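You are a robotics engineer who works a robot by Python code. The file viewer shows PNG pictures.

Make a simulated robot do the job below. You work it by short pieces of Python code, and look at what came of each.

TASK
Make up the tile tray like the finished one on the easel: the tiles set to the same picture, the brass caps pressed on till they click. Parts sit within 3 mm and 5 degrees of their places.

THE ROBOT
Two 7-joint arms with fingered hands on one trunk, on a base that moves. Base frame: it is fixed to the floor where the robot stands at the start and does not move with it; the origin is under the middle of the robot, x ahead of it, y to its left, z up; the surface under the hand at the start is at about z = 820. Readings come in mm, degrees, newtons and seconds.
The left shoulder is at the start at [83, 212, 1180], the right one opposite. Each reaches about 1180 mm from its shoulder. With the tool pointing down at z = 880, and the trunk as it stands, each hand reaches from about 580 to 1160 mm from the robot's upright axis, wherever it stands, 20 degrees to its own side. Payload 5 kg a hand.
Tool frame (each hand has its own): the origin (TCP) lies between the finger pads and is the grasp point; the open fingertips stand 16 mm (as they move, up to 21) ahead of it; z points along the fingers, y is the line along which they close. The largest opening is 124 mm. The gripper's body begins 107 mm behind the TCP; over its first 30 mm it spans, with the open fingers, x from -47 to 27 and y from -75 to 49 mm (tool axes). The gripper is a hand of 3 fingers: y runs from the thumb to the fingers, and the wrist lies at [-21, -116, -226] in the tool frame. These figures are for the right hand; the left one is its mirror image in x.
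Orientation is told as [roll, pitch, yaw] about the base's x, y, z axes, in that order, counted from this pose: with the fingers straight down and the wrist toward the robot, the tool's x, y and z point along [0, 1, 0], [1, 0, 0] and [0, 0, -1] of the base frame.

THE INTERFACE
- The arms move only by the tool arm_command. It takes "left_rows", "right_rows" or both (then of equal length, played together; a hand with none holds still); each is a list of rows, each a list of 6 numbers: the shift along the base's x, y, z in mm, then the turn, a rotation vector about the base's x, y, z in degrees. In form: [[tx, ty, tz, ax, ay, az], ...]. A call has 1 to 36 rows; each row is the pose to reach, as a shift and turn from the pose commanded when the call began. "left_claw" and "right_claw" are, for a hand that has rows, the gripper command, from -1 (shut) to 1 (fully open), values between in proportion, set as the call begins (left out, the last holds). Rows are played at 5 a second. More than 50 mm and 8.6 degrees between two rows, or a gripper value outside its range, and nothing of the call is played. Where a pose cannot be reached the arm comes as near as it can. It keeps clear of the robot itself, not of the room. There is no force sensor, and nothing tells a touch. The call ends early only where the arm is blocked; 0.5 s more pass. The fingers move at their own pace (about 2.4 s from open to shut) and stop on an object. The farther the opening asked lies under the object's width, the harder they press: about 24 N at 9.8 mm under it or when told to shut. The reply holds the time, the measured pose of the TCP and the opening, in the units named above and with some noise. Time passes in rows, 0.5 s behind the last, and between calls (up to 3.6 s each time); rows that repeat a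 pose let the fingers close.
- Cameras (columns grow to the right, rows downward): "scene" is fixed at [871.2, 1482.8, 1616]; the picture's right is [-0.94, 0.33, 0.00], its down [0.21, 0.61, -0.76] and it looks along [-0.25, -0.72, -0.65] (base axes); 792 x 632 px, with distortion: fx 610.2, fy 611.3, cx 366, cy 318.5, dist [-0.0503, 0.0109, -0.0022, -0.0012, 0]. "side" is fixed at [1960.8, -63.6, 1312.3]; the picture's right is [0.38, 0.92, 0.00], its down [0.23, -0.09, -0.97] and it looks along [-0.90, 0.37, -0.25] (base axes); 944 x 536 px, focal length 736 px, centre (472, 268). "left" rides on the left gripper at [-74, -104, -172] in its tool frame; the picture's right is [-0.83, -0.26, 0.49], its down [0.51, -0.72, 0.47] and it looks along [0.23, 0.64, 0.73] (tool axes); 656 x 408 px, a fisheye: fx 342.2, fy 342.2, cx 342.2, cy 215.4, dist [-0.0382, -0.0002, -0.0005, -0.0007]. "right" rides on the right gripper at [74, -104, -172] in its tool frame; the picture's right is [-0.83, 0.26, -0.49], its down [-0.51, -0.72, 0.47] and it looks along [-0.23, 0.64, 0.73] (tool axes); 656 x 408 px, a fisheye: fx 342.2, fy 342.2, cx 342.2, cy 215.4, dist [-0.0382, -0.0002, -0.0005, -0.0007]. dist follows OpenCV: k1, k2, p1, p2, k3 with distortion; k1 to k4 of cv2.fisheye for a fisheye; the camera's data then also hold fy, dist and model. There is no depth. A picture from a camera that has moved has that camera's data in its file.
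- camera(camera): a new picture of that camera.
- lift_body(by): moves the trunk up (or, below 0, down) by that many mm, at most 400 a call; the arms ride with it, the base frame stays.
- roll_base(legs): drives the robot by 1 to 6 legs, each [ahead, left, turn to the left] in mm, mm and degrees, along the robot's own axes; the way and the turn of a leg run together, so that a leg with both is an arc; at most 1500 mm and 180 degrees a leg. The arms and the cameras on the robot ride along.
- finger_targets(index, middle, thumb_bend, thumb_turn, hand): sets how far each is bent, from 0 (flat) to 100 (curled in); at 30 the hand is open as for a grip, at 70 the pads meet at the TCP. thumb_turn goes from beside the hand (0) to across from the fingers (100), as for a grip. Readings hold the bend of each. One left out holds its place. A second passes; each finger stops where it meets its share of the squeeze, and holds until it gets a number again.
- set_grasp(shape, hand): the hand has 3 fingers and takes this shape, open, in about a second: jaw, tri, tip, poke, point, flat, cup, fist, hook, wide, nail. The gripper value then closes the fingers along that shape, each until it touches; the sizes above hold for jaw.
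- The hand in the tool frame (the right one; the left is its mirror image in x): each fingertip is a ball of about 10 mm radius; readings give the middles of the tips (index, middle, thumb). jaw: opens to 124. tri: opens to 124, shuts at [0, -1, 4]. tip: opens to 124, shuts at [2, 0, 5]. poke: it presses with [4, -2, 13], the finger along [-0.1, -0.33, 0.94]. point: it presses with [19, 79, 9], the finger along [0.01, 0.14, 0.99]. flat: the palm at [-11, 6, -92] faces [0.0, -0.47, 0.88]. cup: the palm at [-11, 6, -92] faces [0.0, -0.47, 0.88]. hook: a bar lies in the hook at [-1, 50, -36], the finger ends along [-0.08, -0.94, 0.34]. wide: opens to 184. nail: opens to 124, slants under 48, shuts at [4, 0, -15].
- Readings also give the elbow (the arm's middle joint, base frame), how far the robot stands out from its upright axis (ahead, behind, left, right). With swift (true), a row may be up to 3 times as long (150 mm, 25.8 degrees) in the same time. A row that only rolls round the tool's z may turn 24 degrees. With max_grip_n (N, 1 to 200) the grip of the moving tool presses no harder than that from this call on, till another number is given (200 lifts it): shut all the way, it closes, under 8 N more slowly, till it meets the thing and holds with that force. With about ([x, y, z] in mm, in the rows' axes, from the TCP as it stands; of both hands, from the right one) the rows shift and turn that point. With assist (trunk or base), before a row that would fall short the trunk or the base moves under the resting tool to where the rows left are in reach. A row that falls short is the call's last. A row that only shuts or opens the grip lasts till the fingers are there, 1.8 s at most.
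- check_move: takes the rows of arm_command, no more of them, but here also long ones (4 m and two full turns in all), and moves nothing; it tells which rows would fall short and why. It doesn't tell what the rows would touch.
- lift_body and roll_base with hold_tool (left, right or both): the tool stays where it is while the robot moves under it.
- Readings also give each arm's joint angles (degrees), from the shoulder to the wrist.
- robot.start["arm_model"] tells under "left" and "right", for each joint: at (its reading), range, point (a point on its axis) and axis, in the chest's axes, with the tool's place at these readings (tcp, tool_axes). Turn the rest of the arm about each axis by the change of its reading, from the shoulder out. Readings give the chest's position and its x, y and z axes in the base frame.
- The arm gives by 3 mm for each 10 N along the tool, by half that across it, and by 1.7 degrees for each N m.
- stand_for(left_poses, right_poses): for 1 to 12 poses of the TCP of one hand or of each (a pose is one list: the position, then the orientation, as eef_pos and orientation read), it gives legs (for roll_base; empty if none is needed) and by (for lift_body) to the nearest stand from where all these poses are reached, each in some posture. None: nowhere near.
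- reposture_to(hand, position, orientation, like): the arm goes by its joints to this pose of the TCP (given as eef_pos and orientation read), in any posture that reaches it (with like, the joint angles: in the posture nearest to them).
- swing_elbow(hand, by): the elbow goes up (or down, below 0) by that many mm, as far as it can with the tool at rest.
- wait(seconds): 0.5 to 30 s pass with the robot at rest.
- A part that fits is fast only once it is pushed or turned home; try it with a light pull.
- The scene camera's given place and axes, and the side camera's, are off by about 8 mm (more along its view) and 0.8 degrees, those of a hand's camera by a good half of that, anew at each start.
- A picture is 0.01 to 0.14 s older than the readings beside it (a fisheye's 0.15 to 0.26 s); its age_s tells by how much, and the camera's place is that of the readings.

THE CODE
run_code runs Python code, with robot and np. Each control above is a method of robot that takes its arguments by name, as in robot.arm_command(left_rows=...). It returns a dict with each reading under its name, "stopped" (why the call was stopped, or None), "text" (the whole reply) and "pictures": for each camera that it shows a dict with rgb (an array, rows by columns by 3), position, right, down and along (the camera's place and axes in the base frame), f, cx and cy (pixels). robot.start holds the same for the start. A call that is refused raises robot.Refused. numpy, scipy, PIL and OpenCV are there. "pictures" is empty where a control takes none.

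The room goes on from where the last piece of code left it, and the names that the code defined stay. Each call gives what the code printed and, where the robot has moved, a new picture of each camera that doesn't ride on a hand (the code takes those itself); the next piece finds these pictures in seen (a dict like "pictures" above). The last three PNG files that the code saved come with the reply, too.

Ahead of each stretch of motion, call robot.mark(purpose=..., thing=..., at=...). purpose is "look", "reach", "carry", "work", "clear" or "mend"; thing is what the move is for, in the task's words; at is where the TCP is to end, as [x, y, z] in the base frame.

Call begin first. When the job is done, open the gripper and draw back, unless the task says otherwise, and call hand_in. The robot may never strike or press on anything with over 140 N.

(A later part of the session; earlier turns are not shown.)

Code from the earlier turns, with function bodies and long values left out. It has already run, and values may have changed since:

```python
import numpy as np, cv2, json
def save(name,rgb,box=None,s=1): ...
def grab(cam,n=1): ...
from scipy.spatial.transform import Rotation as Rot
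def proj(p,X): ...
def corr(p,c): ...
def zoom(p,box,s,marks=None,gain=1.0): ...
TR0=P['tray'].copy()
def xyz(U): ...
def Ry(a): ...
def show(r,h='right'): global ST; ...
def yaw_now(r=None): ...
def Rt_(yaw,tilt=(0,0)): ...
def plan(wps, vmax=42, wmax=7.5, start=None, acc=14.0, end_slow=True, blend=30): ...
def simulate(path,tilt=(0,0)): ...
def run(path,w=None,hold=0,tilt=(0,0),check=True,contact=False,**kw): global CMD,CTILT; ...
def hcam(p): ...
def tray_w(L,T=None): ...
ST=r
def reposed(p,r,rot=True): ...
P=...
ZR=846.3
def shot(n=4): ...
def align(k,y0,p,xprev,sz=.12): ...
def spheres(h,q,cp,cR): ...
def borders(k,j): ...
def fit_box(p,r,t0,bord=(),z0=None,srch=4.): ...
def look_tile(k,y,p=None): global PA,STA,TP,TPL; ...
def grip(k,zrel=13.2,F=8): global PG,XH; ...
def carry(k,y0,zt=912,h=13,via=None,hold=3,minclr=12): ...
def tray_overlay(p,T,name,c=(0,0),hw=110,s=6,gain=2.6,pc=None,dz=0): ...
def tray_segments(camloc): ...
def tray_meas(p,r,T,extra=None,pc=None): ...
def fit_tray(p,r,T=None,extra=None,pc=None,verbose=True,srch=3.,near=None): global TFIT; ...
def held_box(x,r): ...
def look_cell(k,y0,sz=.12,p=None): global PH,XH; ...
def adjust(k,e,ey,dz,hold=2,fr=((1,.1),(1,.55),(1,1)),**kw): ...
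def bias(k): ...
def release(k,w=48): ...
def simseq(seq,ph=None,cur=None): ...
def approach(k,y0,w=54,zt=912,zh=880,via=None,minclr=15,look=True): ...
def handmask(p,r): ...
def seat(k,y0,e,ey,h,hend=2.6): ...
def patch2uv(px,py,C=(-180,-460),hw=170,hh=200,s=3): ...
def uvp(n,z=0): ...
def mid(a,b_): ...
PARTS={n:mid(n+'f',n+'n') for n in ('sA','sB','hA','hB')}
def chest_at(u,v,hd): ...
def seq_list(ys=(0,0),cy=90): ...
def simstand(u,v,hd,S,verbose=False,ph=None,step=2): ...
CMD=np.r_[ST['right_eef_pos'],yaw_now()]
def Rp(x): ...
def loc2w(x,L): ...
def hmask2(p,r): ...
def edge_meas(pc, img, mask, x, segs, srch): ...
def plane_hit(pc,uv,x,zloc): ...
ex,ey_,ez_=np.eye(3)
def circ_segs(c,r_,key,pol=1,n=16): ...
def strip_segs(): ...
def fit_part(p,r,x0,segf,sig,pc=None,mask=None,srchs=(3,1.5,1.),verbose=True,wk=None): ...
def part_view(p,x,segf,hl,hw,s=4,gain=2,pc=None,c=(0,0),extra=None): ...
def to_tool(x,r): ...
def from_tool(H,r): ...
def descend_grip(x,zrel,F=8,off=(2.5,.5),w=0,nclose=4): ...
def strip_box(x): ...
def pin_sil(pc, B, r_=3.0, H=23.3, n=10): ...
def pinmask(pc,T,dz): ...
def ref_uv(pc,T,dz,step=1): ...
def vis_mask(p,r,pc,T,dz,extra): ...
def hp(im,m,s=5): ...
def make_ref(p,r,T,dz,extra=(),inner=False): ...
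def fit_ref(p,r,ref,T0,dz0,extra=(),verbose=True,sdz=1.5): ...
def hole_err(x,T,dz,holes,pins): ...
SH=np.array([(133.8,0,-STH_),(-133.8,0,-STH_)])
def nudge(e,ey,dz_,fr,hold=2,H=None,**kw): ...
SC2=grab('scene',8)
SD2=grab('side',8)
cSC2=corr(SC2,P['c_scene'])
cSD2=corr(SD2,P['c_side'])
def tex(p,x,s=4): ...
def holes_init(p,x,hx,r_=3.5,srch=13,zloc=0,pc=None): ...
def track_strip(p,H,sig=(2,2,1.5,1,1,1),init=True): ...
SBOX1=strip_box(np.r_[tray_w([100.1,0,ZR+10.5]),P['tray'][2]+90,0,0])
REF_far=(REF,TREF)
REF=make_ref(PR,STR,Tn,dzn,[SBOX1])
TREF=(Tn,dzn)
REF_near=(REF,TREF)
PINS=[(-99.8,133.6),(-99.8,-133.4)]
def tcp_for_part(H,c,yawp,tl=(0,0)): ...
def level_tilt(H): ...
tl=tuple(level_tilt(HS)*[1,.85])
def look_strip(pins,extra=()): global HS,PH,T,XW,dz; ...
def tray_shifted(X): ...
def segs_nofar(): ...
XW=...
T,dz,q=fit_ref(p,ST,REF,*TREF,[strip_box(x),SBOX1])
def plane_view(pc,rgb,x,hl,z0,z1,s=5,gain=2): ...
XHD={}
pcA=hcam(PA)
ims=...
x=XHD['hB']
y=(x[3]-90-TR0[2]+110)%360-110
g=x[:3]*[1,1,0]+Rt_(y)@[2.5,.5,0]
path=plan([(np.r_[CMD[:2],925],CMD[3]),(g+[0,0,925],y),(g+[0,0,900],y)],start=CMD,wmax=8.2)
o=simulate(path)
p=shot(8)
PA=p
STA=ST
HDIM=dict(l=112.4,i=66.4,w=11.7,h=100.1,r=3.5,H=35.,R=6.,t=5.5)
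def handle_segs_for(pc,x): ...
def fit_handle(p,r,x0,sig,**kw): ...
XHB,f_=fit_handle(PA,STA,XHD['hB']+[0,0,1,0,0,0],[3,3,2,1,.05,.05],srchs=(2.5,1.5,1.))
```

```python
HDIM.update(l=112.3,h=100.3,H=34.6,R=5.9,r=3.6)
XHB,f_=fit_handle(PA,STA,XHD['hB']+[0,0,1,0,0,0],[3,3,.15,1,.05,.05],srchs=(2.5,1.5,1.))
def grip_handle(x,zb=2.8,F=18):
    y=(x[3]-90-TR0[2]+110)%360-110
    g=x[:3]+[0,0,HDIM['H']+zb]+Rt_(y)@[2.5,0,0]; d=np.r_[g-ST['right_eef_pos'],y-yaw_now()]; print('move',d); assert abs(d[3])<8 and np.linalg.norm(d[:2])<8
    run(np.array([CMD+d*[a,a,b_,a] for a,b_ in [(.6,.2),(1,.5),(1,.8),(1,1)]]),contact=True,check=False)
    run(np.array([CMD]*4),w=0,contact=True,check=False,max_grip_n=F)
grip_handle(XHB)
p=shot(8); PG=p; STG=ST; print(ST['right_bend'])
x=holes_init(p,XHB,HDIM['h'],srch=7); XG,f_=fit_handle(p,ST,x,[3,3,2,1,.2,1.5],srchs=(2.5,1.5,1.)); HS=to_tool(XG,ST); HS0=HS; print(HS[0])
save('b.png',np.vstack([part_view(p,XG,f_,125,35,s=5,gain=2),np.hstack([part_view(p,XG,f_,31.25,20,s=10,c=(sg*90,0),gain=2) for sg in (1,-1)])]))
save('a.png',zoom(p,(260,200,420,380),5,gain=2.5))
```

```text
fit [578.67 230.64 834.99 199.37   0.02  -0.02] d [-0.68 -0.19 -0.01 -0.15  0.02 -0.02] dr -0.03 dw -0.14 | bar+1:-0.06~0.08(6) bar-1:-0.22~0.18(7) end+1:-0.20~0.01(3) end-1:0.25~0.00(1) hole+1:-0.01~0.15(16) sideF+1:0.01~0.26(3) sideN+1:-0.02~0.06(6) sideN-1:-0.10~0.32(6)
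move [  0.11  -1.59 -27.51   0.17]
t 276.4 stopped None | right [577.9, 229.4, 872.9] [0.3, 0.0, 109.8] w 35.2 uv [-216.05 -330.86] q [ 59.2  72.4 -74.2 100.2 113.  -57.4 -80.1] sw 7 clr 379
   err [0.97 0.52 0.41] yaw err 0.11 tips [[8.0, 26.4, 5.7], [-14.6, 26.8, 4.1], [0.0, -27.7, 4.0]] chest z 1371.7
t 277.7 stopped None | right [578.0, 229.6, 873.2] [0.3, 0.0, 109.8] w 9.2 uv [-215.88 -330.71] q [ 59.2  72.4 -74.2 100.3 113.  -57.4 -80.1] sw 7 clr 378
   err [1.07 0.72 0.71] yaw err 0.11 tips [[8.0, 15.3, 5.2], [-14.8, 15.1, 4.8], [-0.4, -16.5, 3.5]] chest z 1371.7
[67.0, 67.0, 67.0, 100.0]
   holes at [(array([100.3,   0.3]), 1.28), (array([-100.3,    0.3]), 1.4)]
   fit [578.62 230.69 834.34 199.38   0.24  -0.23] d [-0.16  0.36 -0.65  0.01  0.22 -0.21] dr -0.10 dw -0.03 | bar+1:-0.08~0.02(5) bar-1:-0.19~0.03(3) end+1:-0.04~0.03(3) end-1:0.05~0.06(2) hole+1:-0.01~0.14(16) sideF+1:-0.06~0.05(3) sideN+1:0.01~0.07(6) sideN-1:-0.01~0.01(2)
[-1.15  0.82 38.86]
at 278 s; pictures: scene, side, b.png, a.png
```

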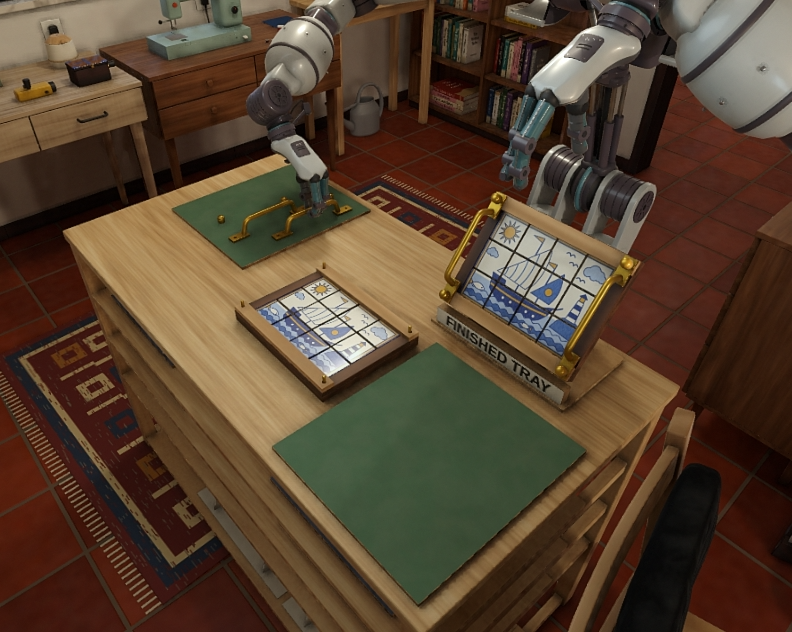

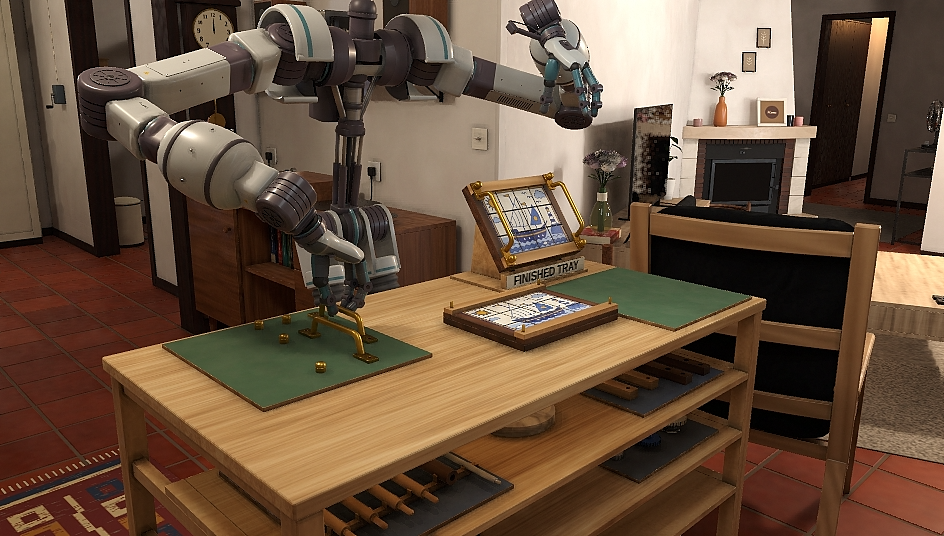

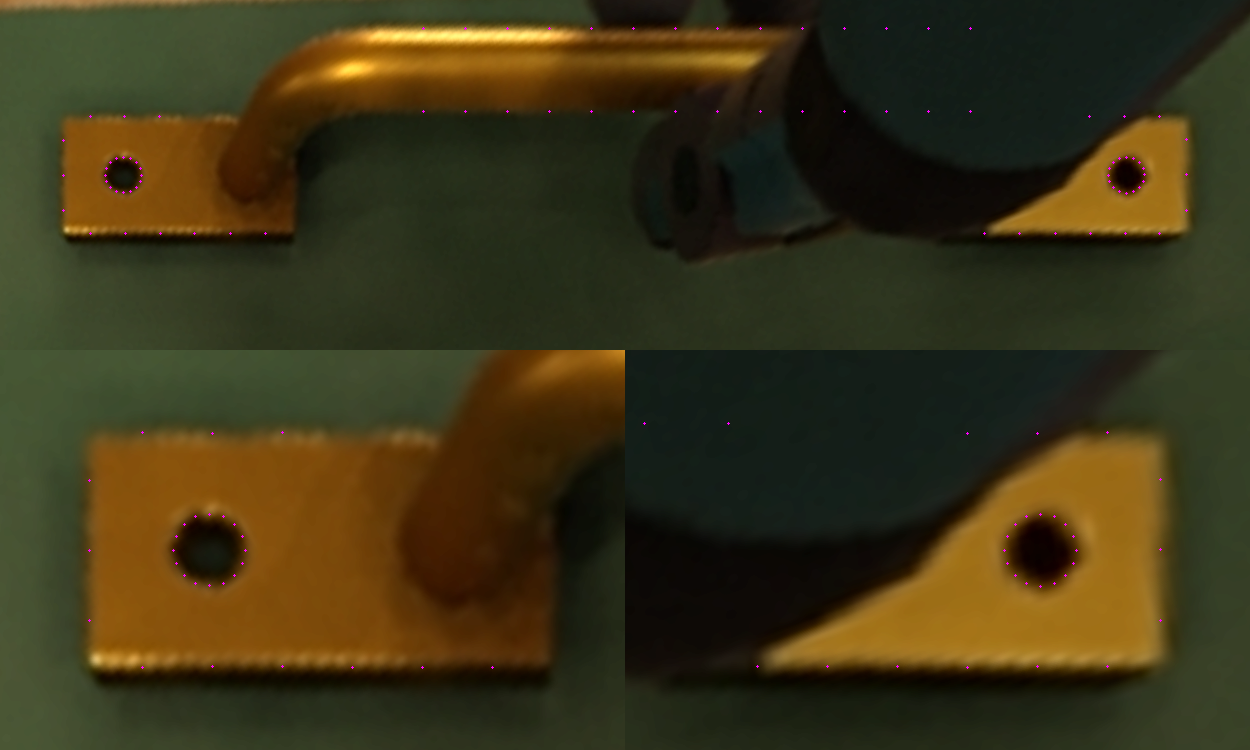

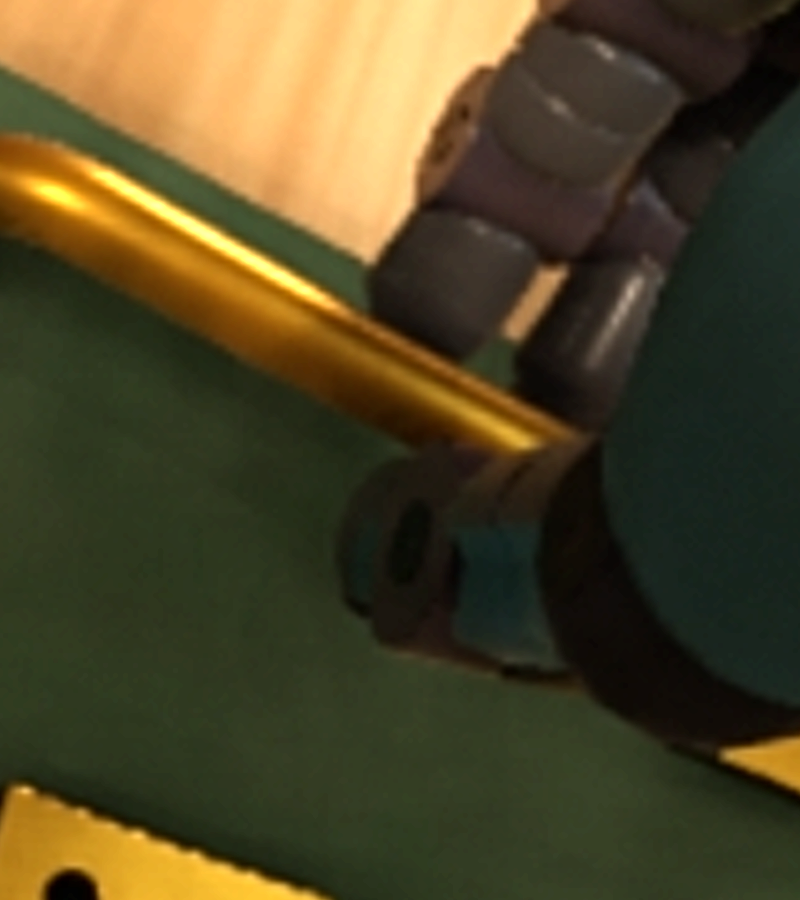

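```python
def hmask3(p,r,x):
    m=hmask2(p,r); pc=hcam(p)
    L=np.array([(-95,-2,0),(-99,-6,0),(-105,-13.5,0),(-116,-13.5,0),(-116,15,0),(-83,15,0)],float)
    cv2.fillConvexPoly(m,cv2.convexHull(np.round(proj(pc,loc2w(x,L))).astype(np.int32)),1); return m
def track_handle(p,H,sig=(2,2,1,1,1,2),init=True,r=None,**kw):
    r=r or ST; x=from_tool(H,r); x=holes_init(p,x,HDIM['h'],srch=8) if init else x
    x,f=fit_handle(p,r,x,sig,mask=hmask3(p,r,x),srchs=(2.2,1.4,1.),**kw); H2=to_tool(x,r); print('   in hand',H2[0],'turn',np.degrees(Rot.from_matrix(H2[1]@HS0[1].T).as_rotvec()))
    save('b.png',np.vstack([part_view(p,x,f,125,35,s=5,gain=1.8),np.hstack([part_view(p,x,f,31.25,20,s=10,c=(sg*90,0),gain=1.8) for sg in (1,-1)])]))
    return x,H2
XG,HS=track_handle(PG,HS,sig=(3,3,2,1,.1,.3)); HS0=HS
tH=tray_w([0,133.6,0]); robot.mark(purpose='carry',thing='brass handle',at=[float(tH[0]),float(tH[1]),900.])
r=run(np.array([CMD+[0,0,d_,0] for d_ in (4,11,18,22)]),hold=1,contact=True,check=False)
p=shot(8); XW,HS=track_handle(p,HS)
```

```text
holes at [(array([100.3,   0. ]), 1.28), (array([-100.6,    0.3]), 1.39)]
   fit [ 578.65  230.61  834.41 -160.66    0.27   -0.22] d [-0.18  0.03  0.08  0.06  0.03  0.01] dr -0.09 dw -0.05 | bar+1:-0.08~0.02(5) bar-1:-0.15~0.02(3) end+1:-0.04~0.03(3) end-1:-0.02~0.12(3) hole+1:-0.02~0.14(16) hole-1:0.03~0.14(14) sideF+1:-0.04~0.06(3) sideN+1:0.02~0.07(6) sideN-1:-0.09~0.01(3)
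   in hand [-1.15  0.73 38.78] turn [ 0.01 -0.03  0.04]
t 279.0 stopped None | right [578.1, 229.8, 893.2] [0.2, 0.1, 109.3] w 9.1 uv [-215.72 -330.56] q [ 60.1  73.6 -73.2 102.  113.  -58.4 -78.2] sw 7 clr 378
   err [ 1.17  0.92 -1.29] yaw err -0.39 tips [[9.5, 12.9, 5.3], [-16.0, 14.6, 3.8], [-0.2, -12.8, 3.1]] chest z 1371.7
   holes at [(array([100. ,   3.3]), 1.08), (array([-101.6,   -1.3]), 1.22)]
   fit [ 579.3   229.93  854.64 -160.46    1.13    1.79] d [-0.65 -0.16  0.22 -0.63  0.76  1.92] dr -0.17 dw -0.05 | bar+1:-0.02~0.10(5) bar-1:-0.06~0.03(3) end+1:0.02~0.09(3) end-1:-0.15~0.18(3) hole+1:-0.04~0.17(16) hole-1:0.05~0.17(16) sideF+1:0.03~0.14(3) sideN+1:-0.01~0.02(6) sideN-1:-0.04~0.03(3)
   in hand [-1.31 -0.2  38.56] turn [ 1.92 -0.75 -0.7 ]
at 279 s; pictures: scene, side, b.png
```

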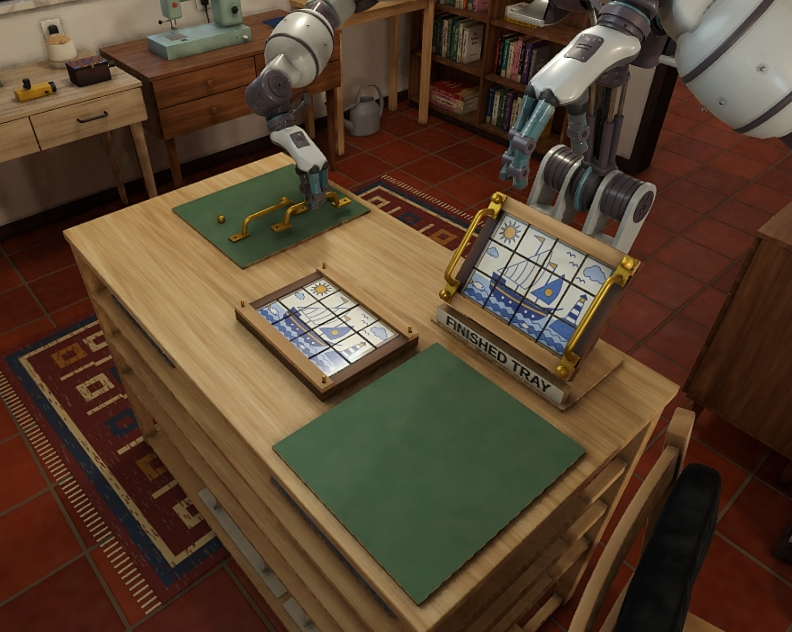

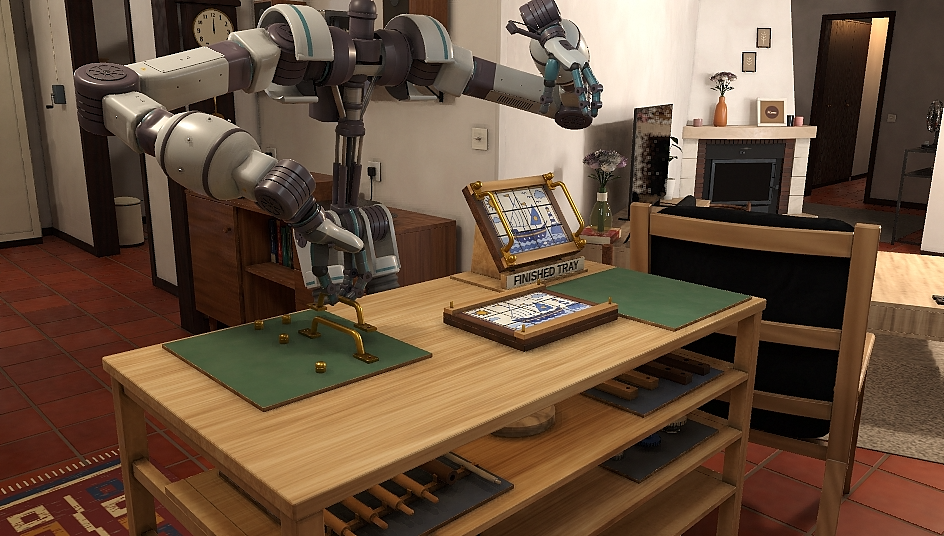

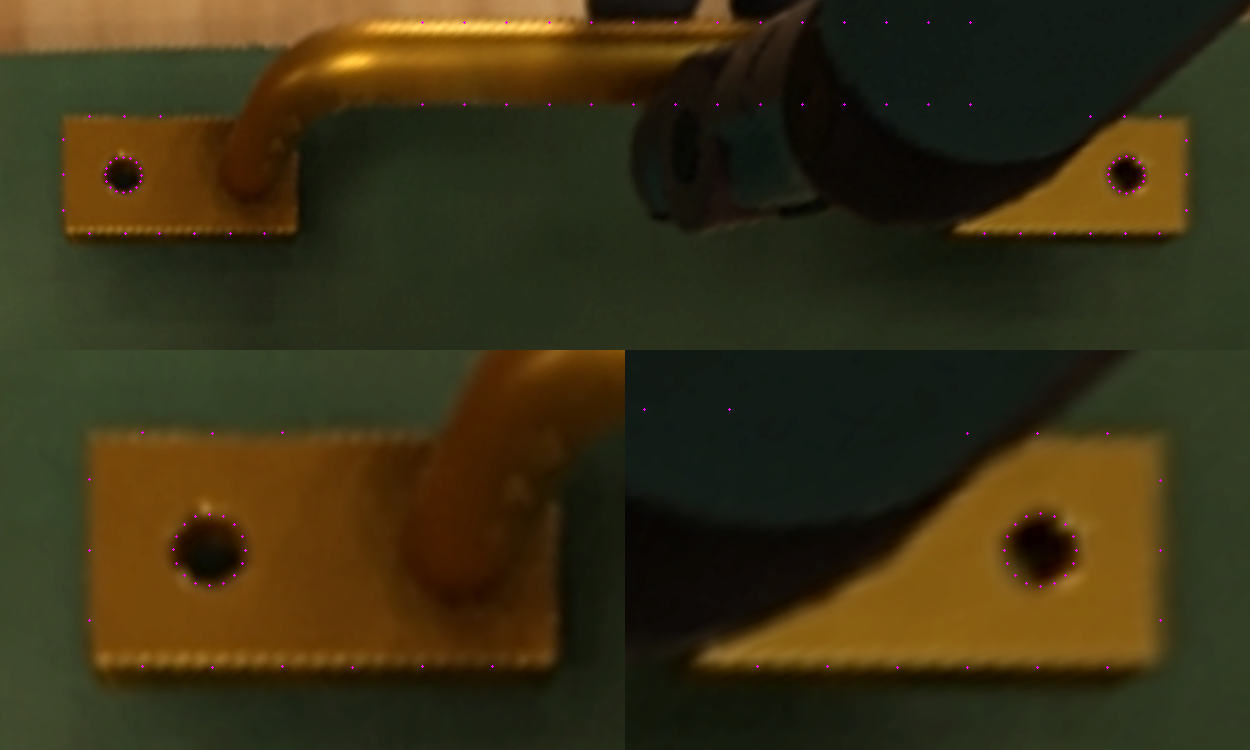

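```python
p_prev=p; H_prev=HS
r=robot.wait(seconds=1.5); show(r); print(ST['right_fingertips'],ST['right_bend'])
p=shot(8); XW,HS=track_handle(p,HS)
a_=np.clip(p_prev['rgb']*2.5,0,255)[215:345,230:440]; b_=np.clip(p['rgb']*2.5,0,255)[215:345,230:440]
save('a.png',cv2.resize(np.dstack([a_[...,0],b_[...,0],b_[...,0]]).astype(np.uint8),None,fx=5,fy=5,interpolation=cv2.INTER_CUBIC))
```

```text
t 280.5 stopped None | right [578.1, 229.9, 892.9] [0.3, 0.0, 109.3] w 9.1 uv [-215.68 -330.46] q [ 60.1  73.5 -73.2 101.9 113.  -58.4 -78.2] sw 7 clr 378
[[9.5, 12.9, 5.3], [-16.0, 14.6, 3.8], [-0.2, -12.8, 3.1]] [68.0, 68.0, 67.0, 100.0]
   holes at [(array([100.3,   0.3]), 1.09), (array([-100.3,    0. ]), 1.27)]
   fit [ 579.06  230.21  853.97 -160.6     1.31    1.81] d [-0.21  0.3  -0.37 -0.24  0.28  0.11] dr -0.15 dw -0.01 | bar+1:-0.11~0.12(5) bar-1:-0.20~0.03(3) end+1:0.04~0.10(3) end-1:-0.15~0.17(3) hole+1:-0.01~0.16(16) hole-1:0.02~0.17(16) sideF+1:0.02~0.15(3) sideN+1:0.00~0.03(6) sideN-1:-0.04~0.03(3)
   in hand [-1.22 -0.02 38.92] turn [ 2.04 -1.03 -0.56]
at 280 s; pictures: scene, side, b.png, a.png
```

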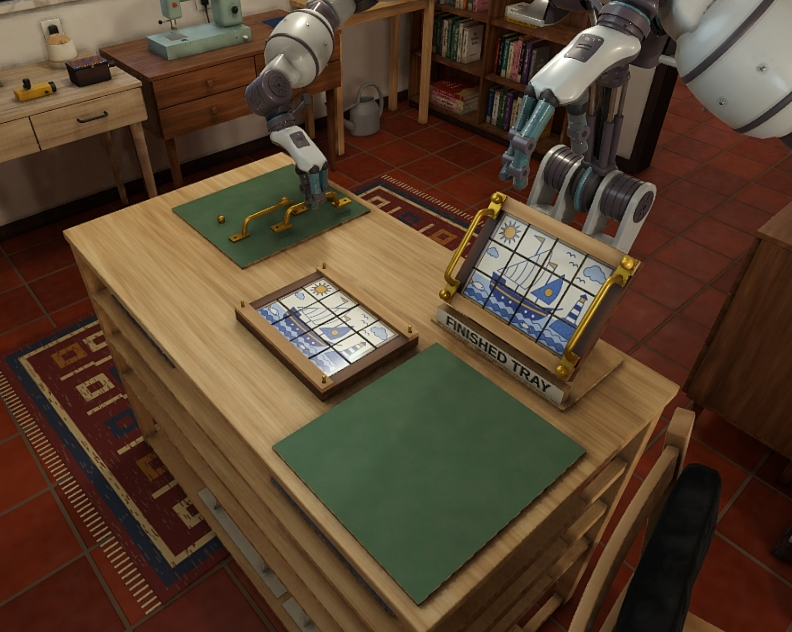

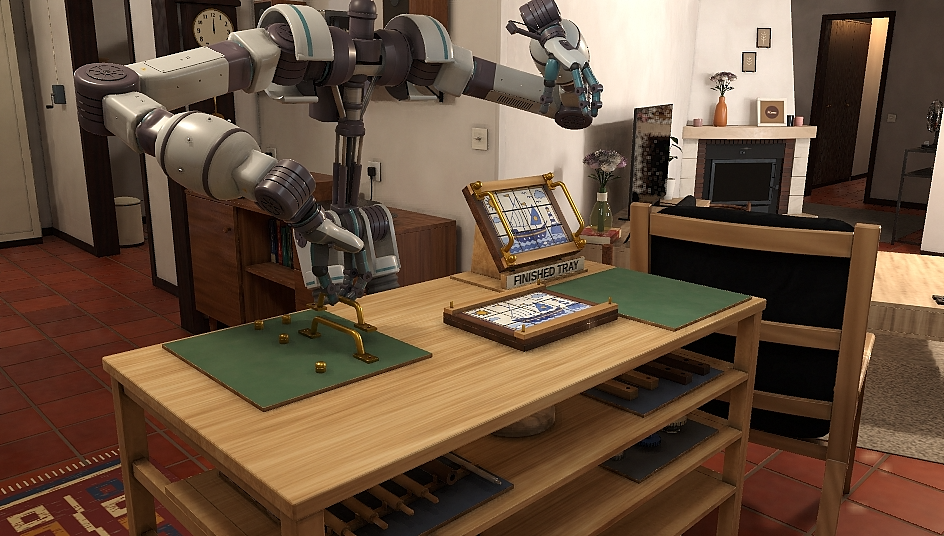

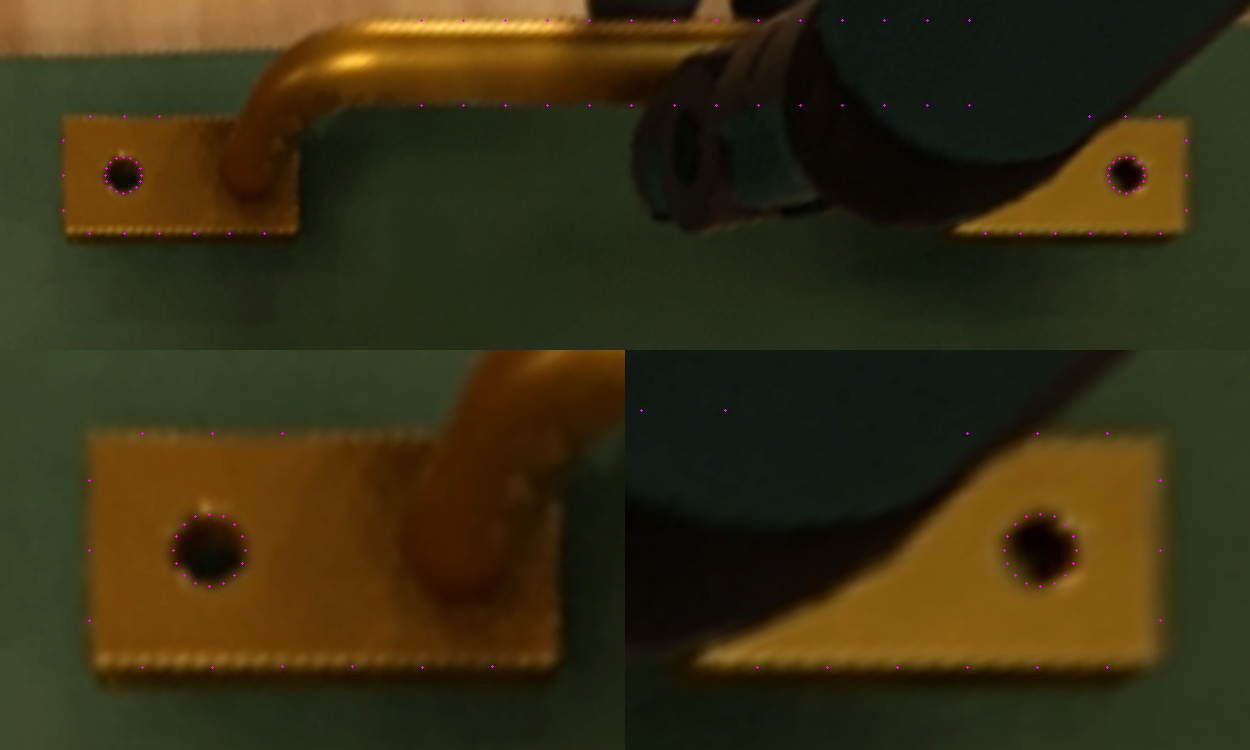

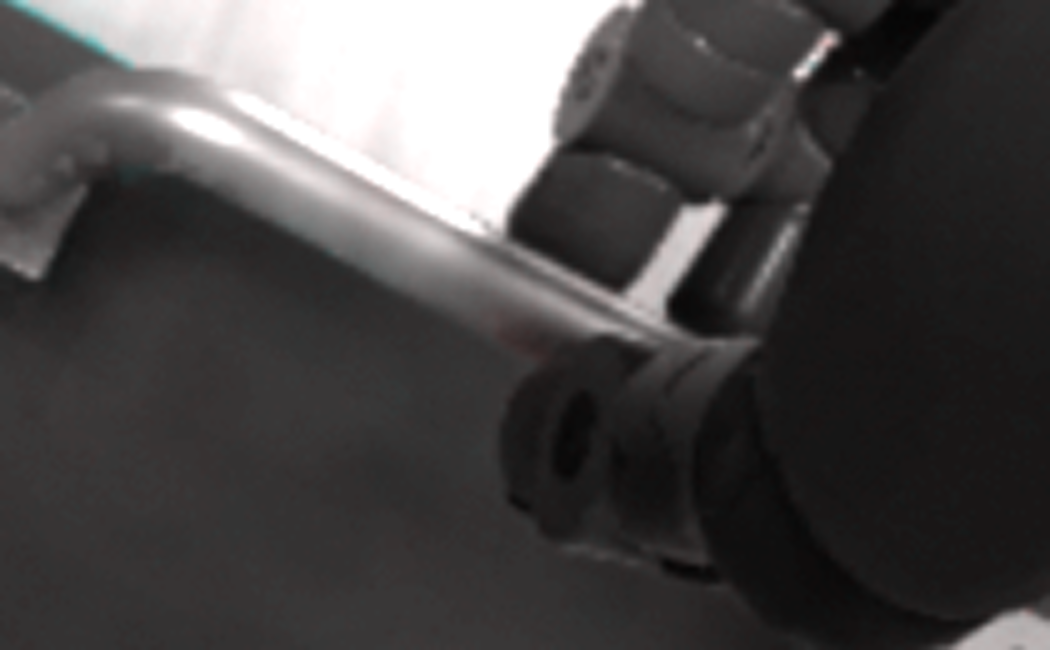

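```python
WK={'bar+':.3,'bar-':.3,'side':.4}
x=XG.copy(); x[4:]=0
XG,f_=fit_handle(PG,STG,x,[3,3,3,1,.002,.002],mask=hmask3(PG,STG,x),srchs=(1.5,1.),wk=WK); HS0=to_tool(XG,STG); print(HS0[0])
def track_handle(p,H,zsig=.1,init=True,**kw):
    x=from_tool((np.r_[H[0][:2],HS0[0][2]],H[1]),ST); x=holes_init(p,x,HDIM['h'],srch=8) if init else x
    x[2]+=to_tool(x,ST)[0][2]-HS0[0][2]
    x,f=fit_handle(p,ST,x,(3,3,zsig,2,2,2),mask=hmask3(p,ST,x),srchs=(2.2,1.4,1.),wk=dict(WK,**kw)); H2=to_tool(x,ST); print('   in hand',H2[0],'turn',np.degrees(Rot.from_matrix(H2[1]@HS0[1].T).as_rotvec()))
    save('b.png',np.vstack([part_view(p,x,f,125,35,s=5,gain=1.8),np.hstack([part_view(p,x,f,31.25,20,s=10,c=(sg*90,0),gain=1.8) for sg in (1,-1)])]))
    return x,H2
XW,HS=track_handle(p,HS)
SD4_=grab('side',12); c3=corr(SD4_,P['c_side']); SC4_=grab('scene',12); c4=corr(SC4_,P['c_scene'])
ims=[plane_view(c4,SC4_['rgb'],XW,120,-15,55,gain=1.5),plane_view(cSC2,SC2['rgb'],XG,120,-15,55,gain=1.5)]
for im in ims:
    for a in (100.3,-100.3): cv2.drawMarker(im,(int((120-a)*5),275),(255,0,255),0,9,1)
    cv2.line(im,(300,102),(900,102),(255,0,255),1)
save('a.png',np.vstack(ims))
```

```text
fit [ 578.82  230.47  834.76 -160.55    0.     -0.  ] d [ 0.17 -0.14  0.34  0.11  0.   -0.  ] dr -0.10 dw -0.04 | bar+1:0.09~0.03(5) bar-1:-0.36~0.02(3) end+1:-0.08~0.03(3) end-1:-0.01~0.16(3) hole+1:-0.01~0.14(16) hole-1:0.03~0.13(16) sideF+1:-0.10~0.06(3) sideN+1:0.00~0.07(6) sideN-1:-0.13~0.00(3)
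[-1.27  0.54 38.44]
   holes at [(array([100.3,   0.7]), 1.09), (array([-100.,    0.]), 1.26)]
   fit [ 579.3   230.04  854.44 -160.41    0.94    1.73] d [ 0.28  0.2  -0.02 -0.   -0.36 -0.07] dr -0.17 dw -0.03 | bar+1:-0.11~0.11(5) bar-1:-0.27~0.02(3) end+1:-0.04~0.09(3) end-1:-0.13~0.18(3) hole+1:-0.01~0.16(16) hole-1:-0.00~0.17(16) sideF+1:-0.04~0.14(3) sideN+1:-0.05~0.03(6) sideN-1:-0.03~0.04(3)
   in hand [-1.38 -0.26 38.45] turn [ 1.74 -0.94 -0.64]
at 280 s; pictures: b.png, a.png
```

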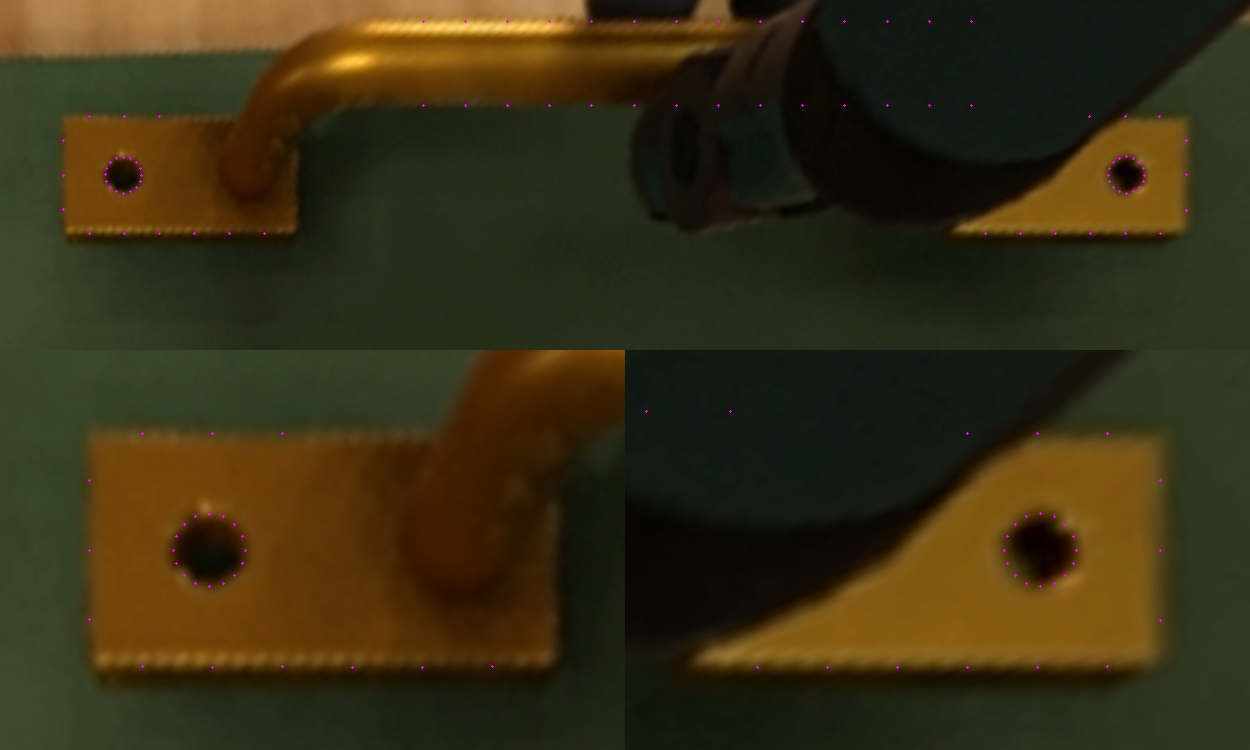

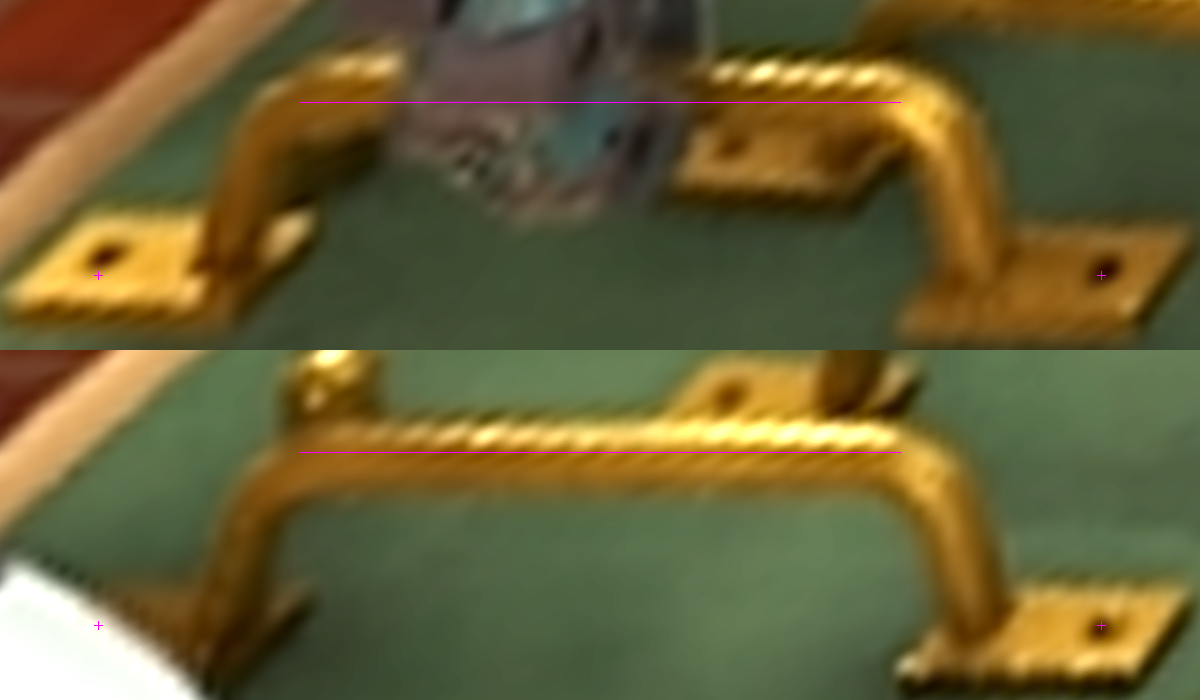

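```python
HS0=(np.r_[HS0[0][:2],37.95],HS0[1]); XW,HS=track_handle(p,HS)
c,y=tcp_for_part(HS,tray_w([0,133.6,897]),P['tray'][2]+180); print(c,y)
path=plan([(np.r_[CMD[:2],c[2]+2],CMD[3]),(c,y)],start=CMD,acc=10,wmax=7,vmax=38,blend=25); o=simulate(path); assert o[:,0].min()>20
r=run(path,hold=3,contact=True)
PH=shot(8); PR=PH; STR=ST; XW,HS=track_handle(PH,HS)
save('a.png',zoom(PH,(0,0,656,408),2,gain=1.6))
```

```text
holes at [(array([100.3,   0.7]), 1.09), (array([-100.,    0.]), 1.27)]
   fit [ 579.52  229.88  854.91 -160.23    0.59    1.66] d [ 0.26  0.2  -0.04 -0.01 -0.35 -0.08] dr -0.18 dw -0.05 | bar+1:-0.16~0.12(5) bar-1:-0.33~0.02(3) end+1:-0.12~0.09(3) end-1:-0.11~0.20(3) hole+1:-0.03~0.16(16) hole-1:0.01~0.17(16) sideF+1:-0.09~0.13(3) sideN+1:-0.09~0.03(6) sideN-1:0.00~0.04(3)
   in hand [-1.53 -0.49 37.99] turn [ 1.66 -0.59 -0.82]
[611.2  739.86 934.99] 89.53791752151315
sim rows 19 min-norm: clr 120 mar 39 sw -16..6 end -16 err 0.0002 | fixed swivel: clr 120 mar 39
t 284.9 stopped None | right [612.0, 740.1, 935.8] [0.3, -0.3, 110.4] w 8.6 uv [ -2.26 134.19] q [ 76.5  20.9 -78.4  76.2  94.3 -59.5 -45.8] sw -15 clr 165
   err [0.8  0.24 0.81] yaw err -0.01 tips [[8.7, 13.1, 4.7], [-15.0, 12.4, 4.2], [0.6, -14.4, 3.8]] chest z 1371.1
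   holes at [(array([101.,  -2.]), 0.65), (array([-100.6,    2.7]), 0.87)]
   fit [ 613.7   740.02  897.82 -160.37    0.38    0.66] d [ 0.39  0.09 -0.02  0.09 -0.21 -0.69] dr -0.22 dw -0.00 | bar+1:-0.07~0.28(4) bar-1:-0.31~0.02(3) end+1:-0.10~0.06(3) end-1:0.26~0.13(3) hole+1:0.03~0.20(16) hole-1:-0.08~0.37(16) sideF+1:-0.07~0.11(3) sideN+1:0.00~0.44(5) sideN-1:0.22~0.57(3)
   in hand [-1.77 -0.87 37.97] turn [ 0.97 -0.38  0.42]
at 285 s; pictures: scene, side, b.png, a.png
```

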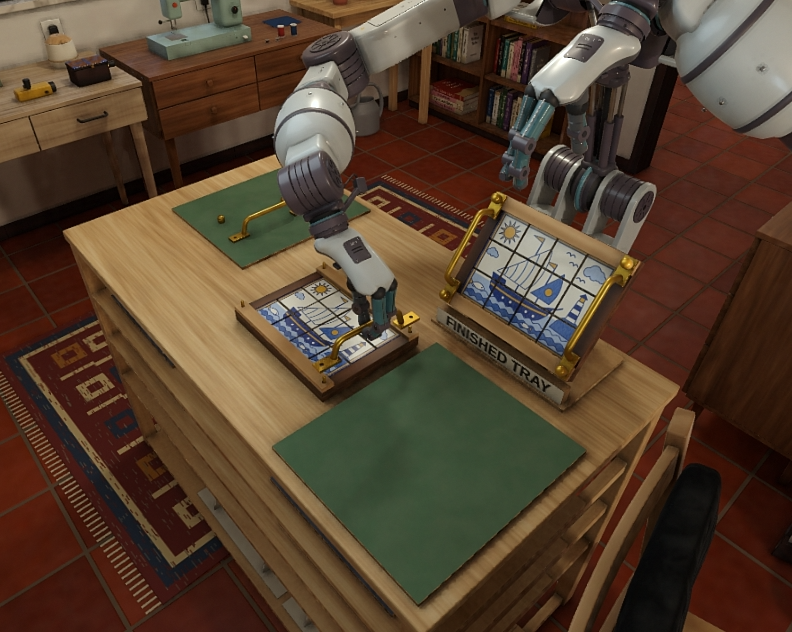

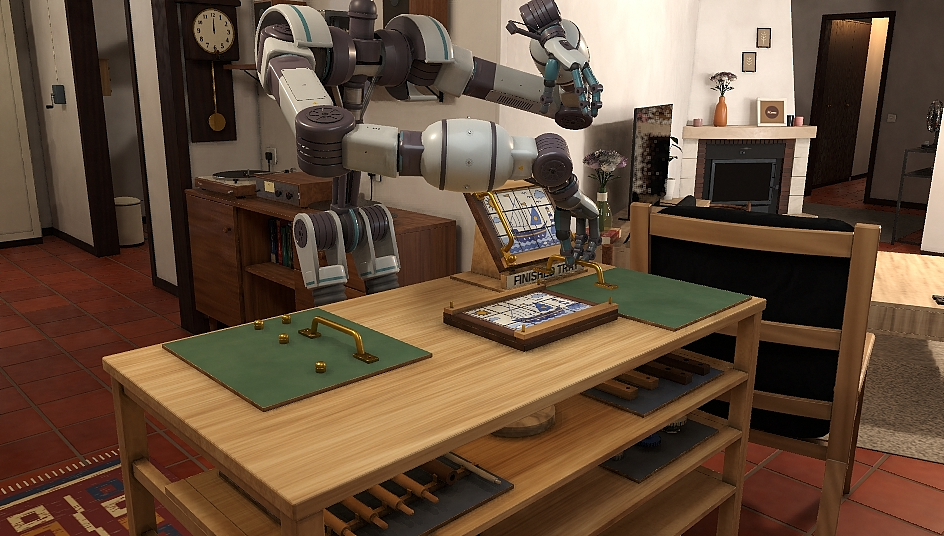

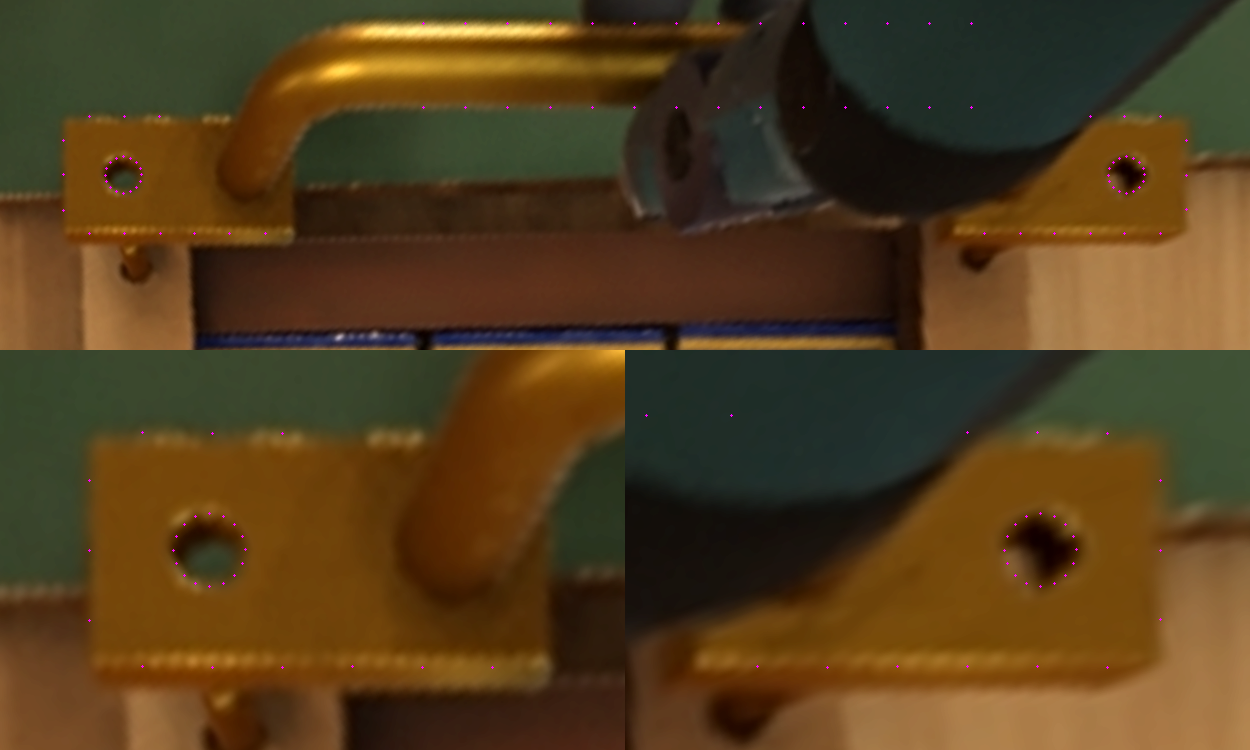

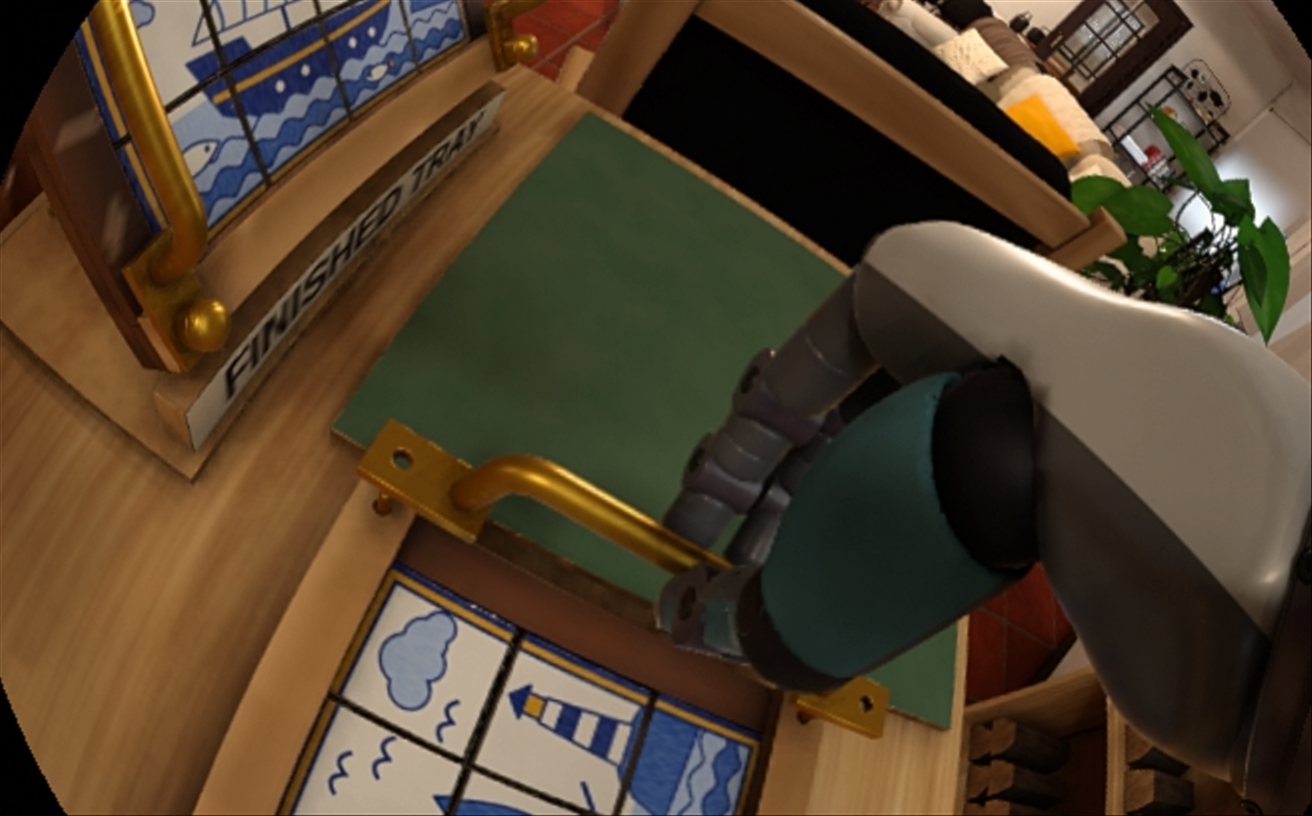

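```python
SBOX2=strip_box(np.r_[tray_w([-100.1,0,ZR+10.5]),P['tray'][2]+90,0,0])
def handle_boxes(x):
    B=[np.array([(sg*a,b_,z_) for a in (65,114) for b_ in (13,-13) for z_ in (1,-6.5)]) for sg in (1,-1)]+[np.array([(a,b_,z_) for a in (-70,70) for b_ in (7,-7) for z_ in (27,42)])]+[np.array([(sg*a,b_,z_) for a in (58,83) for b_ in (7,-7) for z_ in (0,42)]) for sg in (1,-1)]
    return [loc2w(x,b_) for b_ in B]
ex_=handle_boxes(XW)+[SBOX1,SBOX2]
for rf,tr in (REF_far,REF_near): 
    T,dz,q=fit_ref(PH,ST,rf,P['tray'],0.,ex_); print(T,dz)
ZS=9.6
def pins_view(p,T,dz,pins,zb=ZS,name='a.png',x=None,segs=None,w_=18,zc=8):
    pc=hcam(p); ims=[]
    for pn in pins:
        B=tray_w([*pn,ZR+dz+zb],T); u_,v_=proj(pc,B+[0,0,zc]); M=[s[0] for s in pin_sil(pc,B,r_=2.8,H=24.7-zb,n=6)]
        s_=570/2/w_; ims.append(np.vstack([zoom(p,(u_-w_,v_-w_*.8,u_+w_,v_+w_*.8),s_,marks=m_,gain=2.5)[:450,:565] for m_ in (None,proj(pc,np.array(M)))]))
    save(name,np.hstack(ims))
PINS=[(-99.8,133.6),(100.1,133.6)]
pins_view(PH,T,dz,PINS)
```

```text
ref fit d [-0.02 -0.25 -0.07  1.11] corr 0.951 area 6219 sd [0.22 0.22 0.1  0.5 ]
[660.44 614.87  20.82] 1.1120313714357697
   ref fit d [-0.23 -1.07 -0.04  3.02] corr 0.952 area 11840 sd [0.09 0.1  0.05 0.23]
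[660.23 614.05  20.86] 3.020517595441561
at 285 s; pictures: a.png
```

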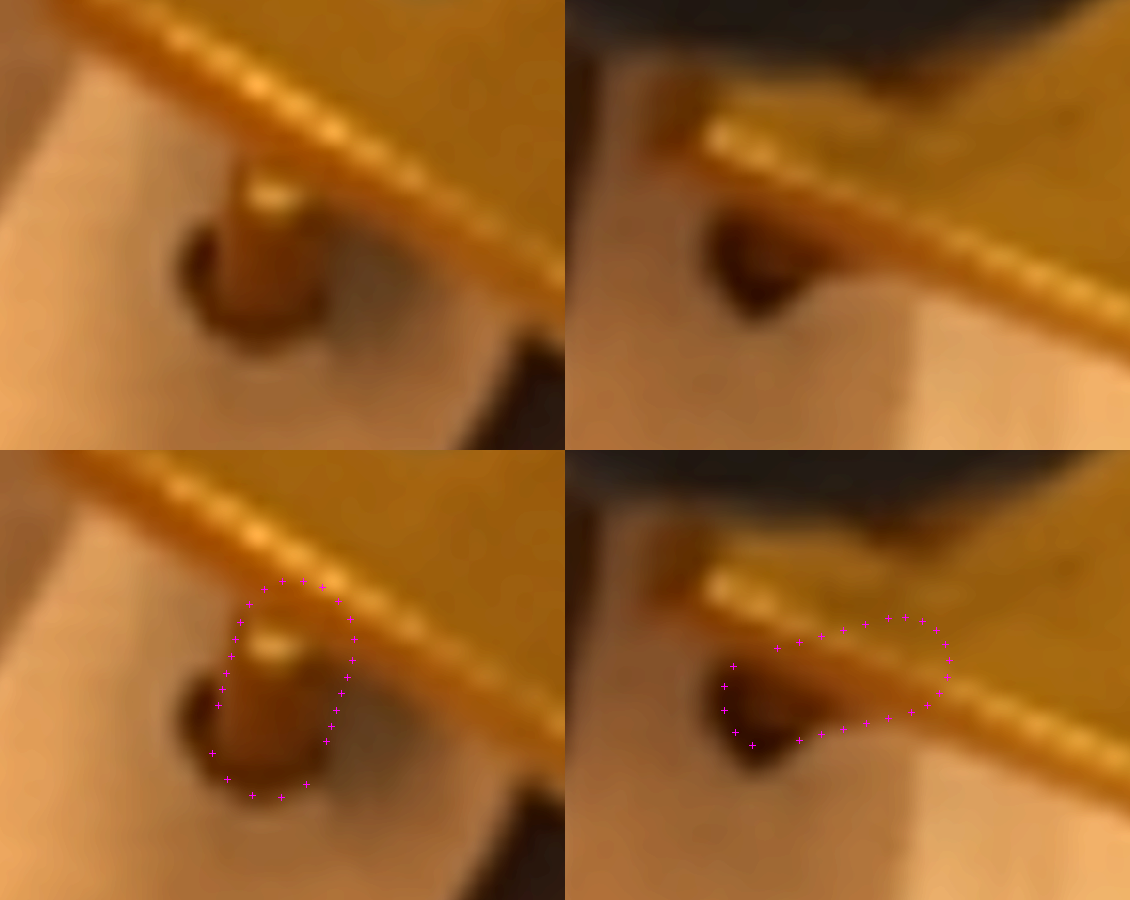

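```python
T,dz,q=fit_ref(PH,ST,REF_near[0],T,2.5,ex_,sdz=.02); print(T,dz)
pins_view(PH,T,dz,PINS,name='c.png')
REF=make_ref(PH,ST,T,dz,ex_); TREF=(T,dz); REF_hp=(REF,TREF)
HH=np.array([(100.3,0,-5.),(-100.3,0,-5.)])
e,ey,hb=hole_err(XW,T,dz,HH,PINS)
def look_handle(pins):
    global XW,HS,T,dz,PH
    PH=shot(8); XW,HS=track_handle(PH,HS); T,dz,q=fit_ref(PH,ST,REF,*TREF,handle_boxes(XW)+[SBOX1,SBOX2]+EXH); assert q>.6
    return hole_err(XW,T,dz,HH,pins)
EXH=[]
nudge(e*.9,ey*.85,24.5+2.5-hb.min(),((.6,.2),(1,.55),(1,.85),(1,1)),H=HS)
e,ey,hb=look_handle(PINS)
```

```text
ref fit d [0.07 0.17 0.01 0.  ] corr 0.949 area 11878 sd [0.08 0.06 0.05 0.02]
[660.3  614.23  20.87] 2.5030363960771886
   >> holes off pins [0.83 2.64] [ 1.48 -1.68] mean [1.15 0.48] yaw -1.23 undersides above rim [43.35 44.69]
t 286.2 stopped None | right [611.2, 740.2, 920.1] [0.3, -0.2, 111.2] w 8.6 uv [ -2.97 134.57] q [ 75.9  20.5 -79.3  75.   94.9 -58.7 -47.7] sw -15 clr 160
   err [0.82 1.15 1.46] yaw err -0.25 tips [[8.7, 13.1, 4.7], [-15.0, 12.4, 4.2], [0.6, -14.4, 3.8]] chest z 1371.2
   holes at [(array([101.3,  -0.3]), 0.76), (array([-100.6,    0. ]), 0.79)]
   fit [ 612.99  740.    882.12 -159.59    0.24    0.86] d [ 0.43 -0.12 -0.02  0.07 -0.14  0.1 ] dr -0.12 dw -0.01 | bar+1:-0.03~0.25(4) bar-1:-0.27~0.02(3) end+1:-0.11~0.14(3) end-1:0.06~0.13(3) hole+1:0.02~0.15(16) hole-1:-0.06~0.30(16) sideF+1:0.02~0.09(3) sideN+1:-0.04~0.03(5) sideN-1:0.03~0.30(3)
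   in hand [-1.79 -0.96 37.96] turn [ 1.06 -0.23  0.45]
   ref fit d [0.59 0.75 0.08 1.13] corr 0.978 area 11122 sd [0.08 0.08 0.05 0.18]
   >> holes off pins [-0.5   1.17] [ 0.18 -0.74] mean [-0.16  0.22] yaw -0.54 undersides above rim [26.76 27.61]
at 286 s; pictures: scene, side, c.png, b.png
```

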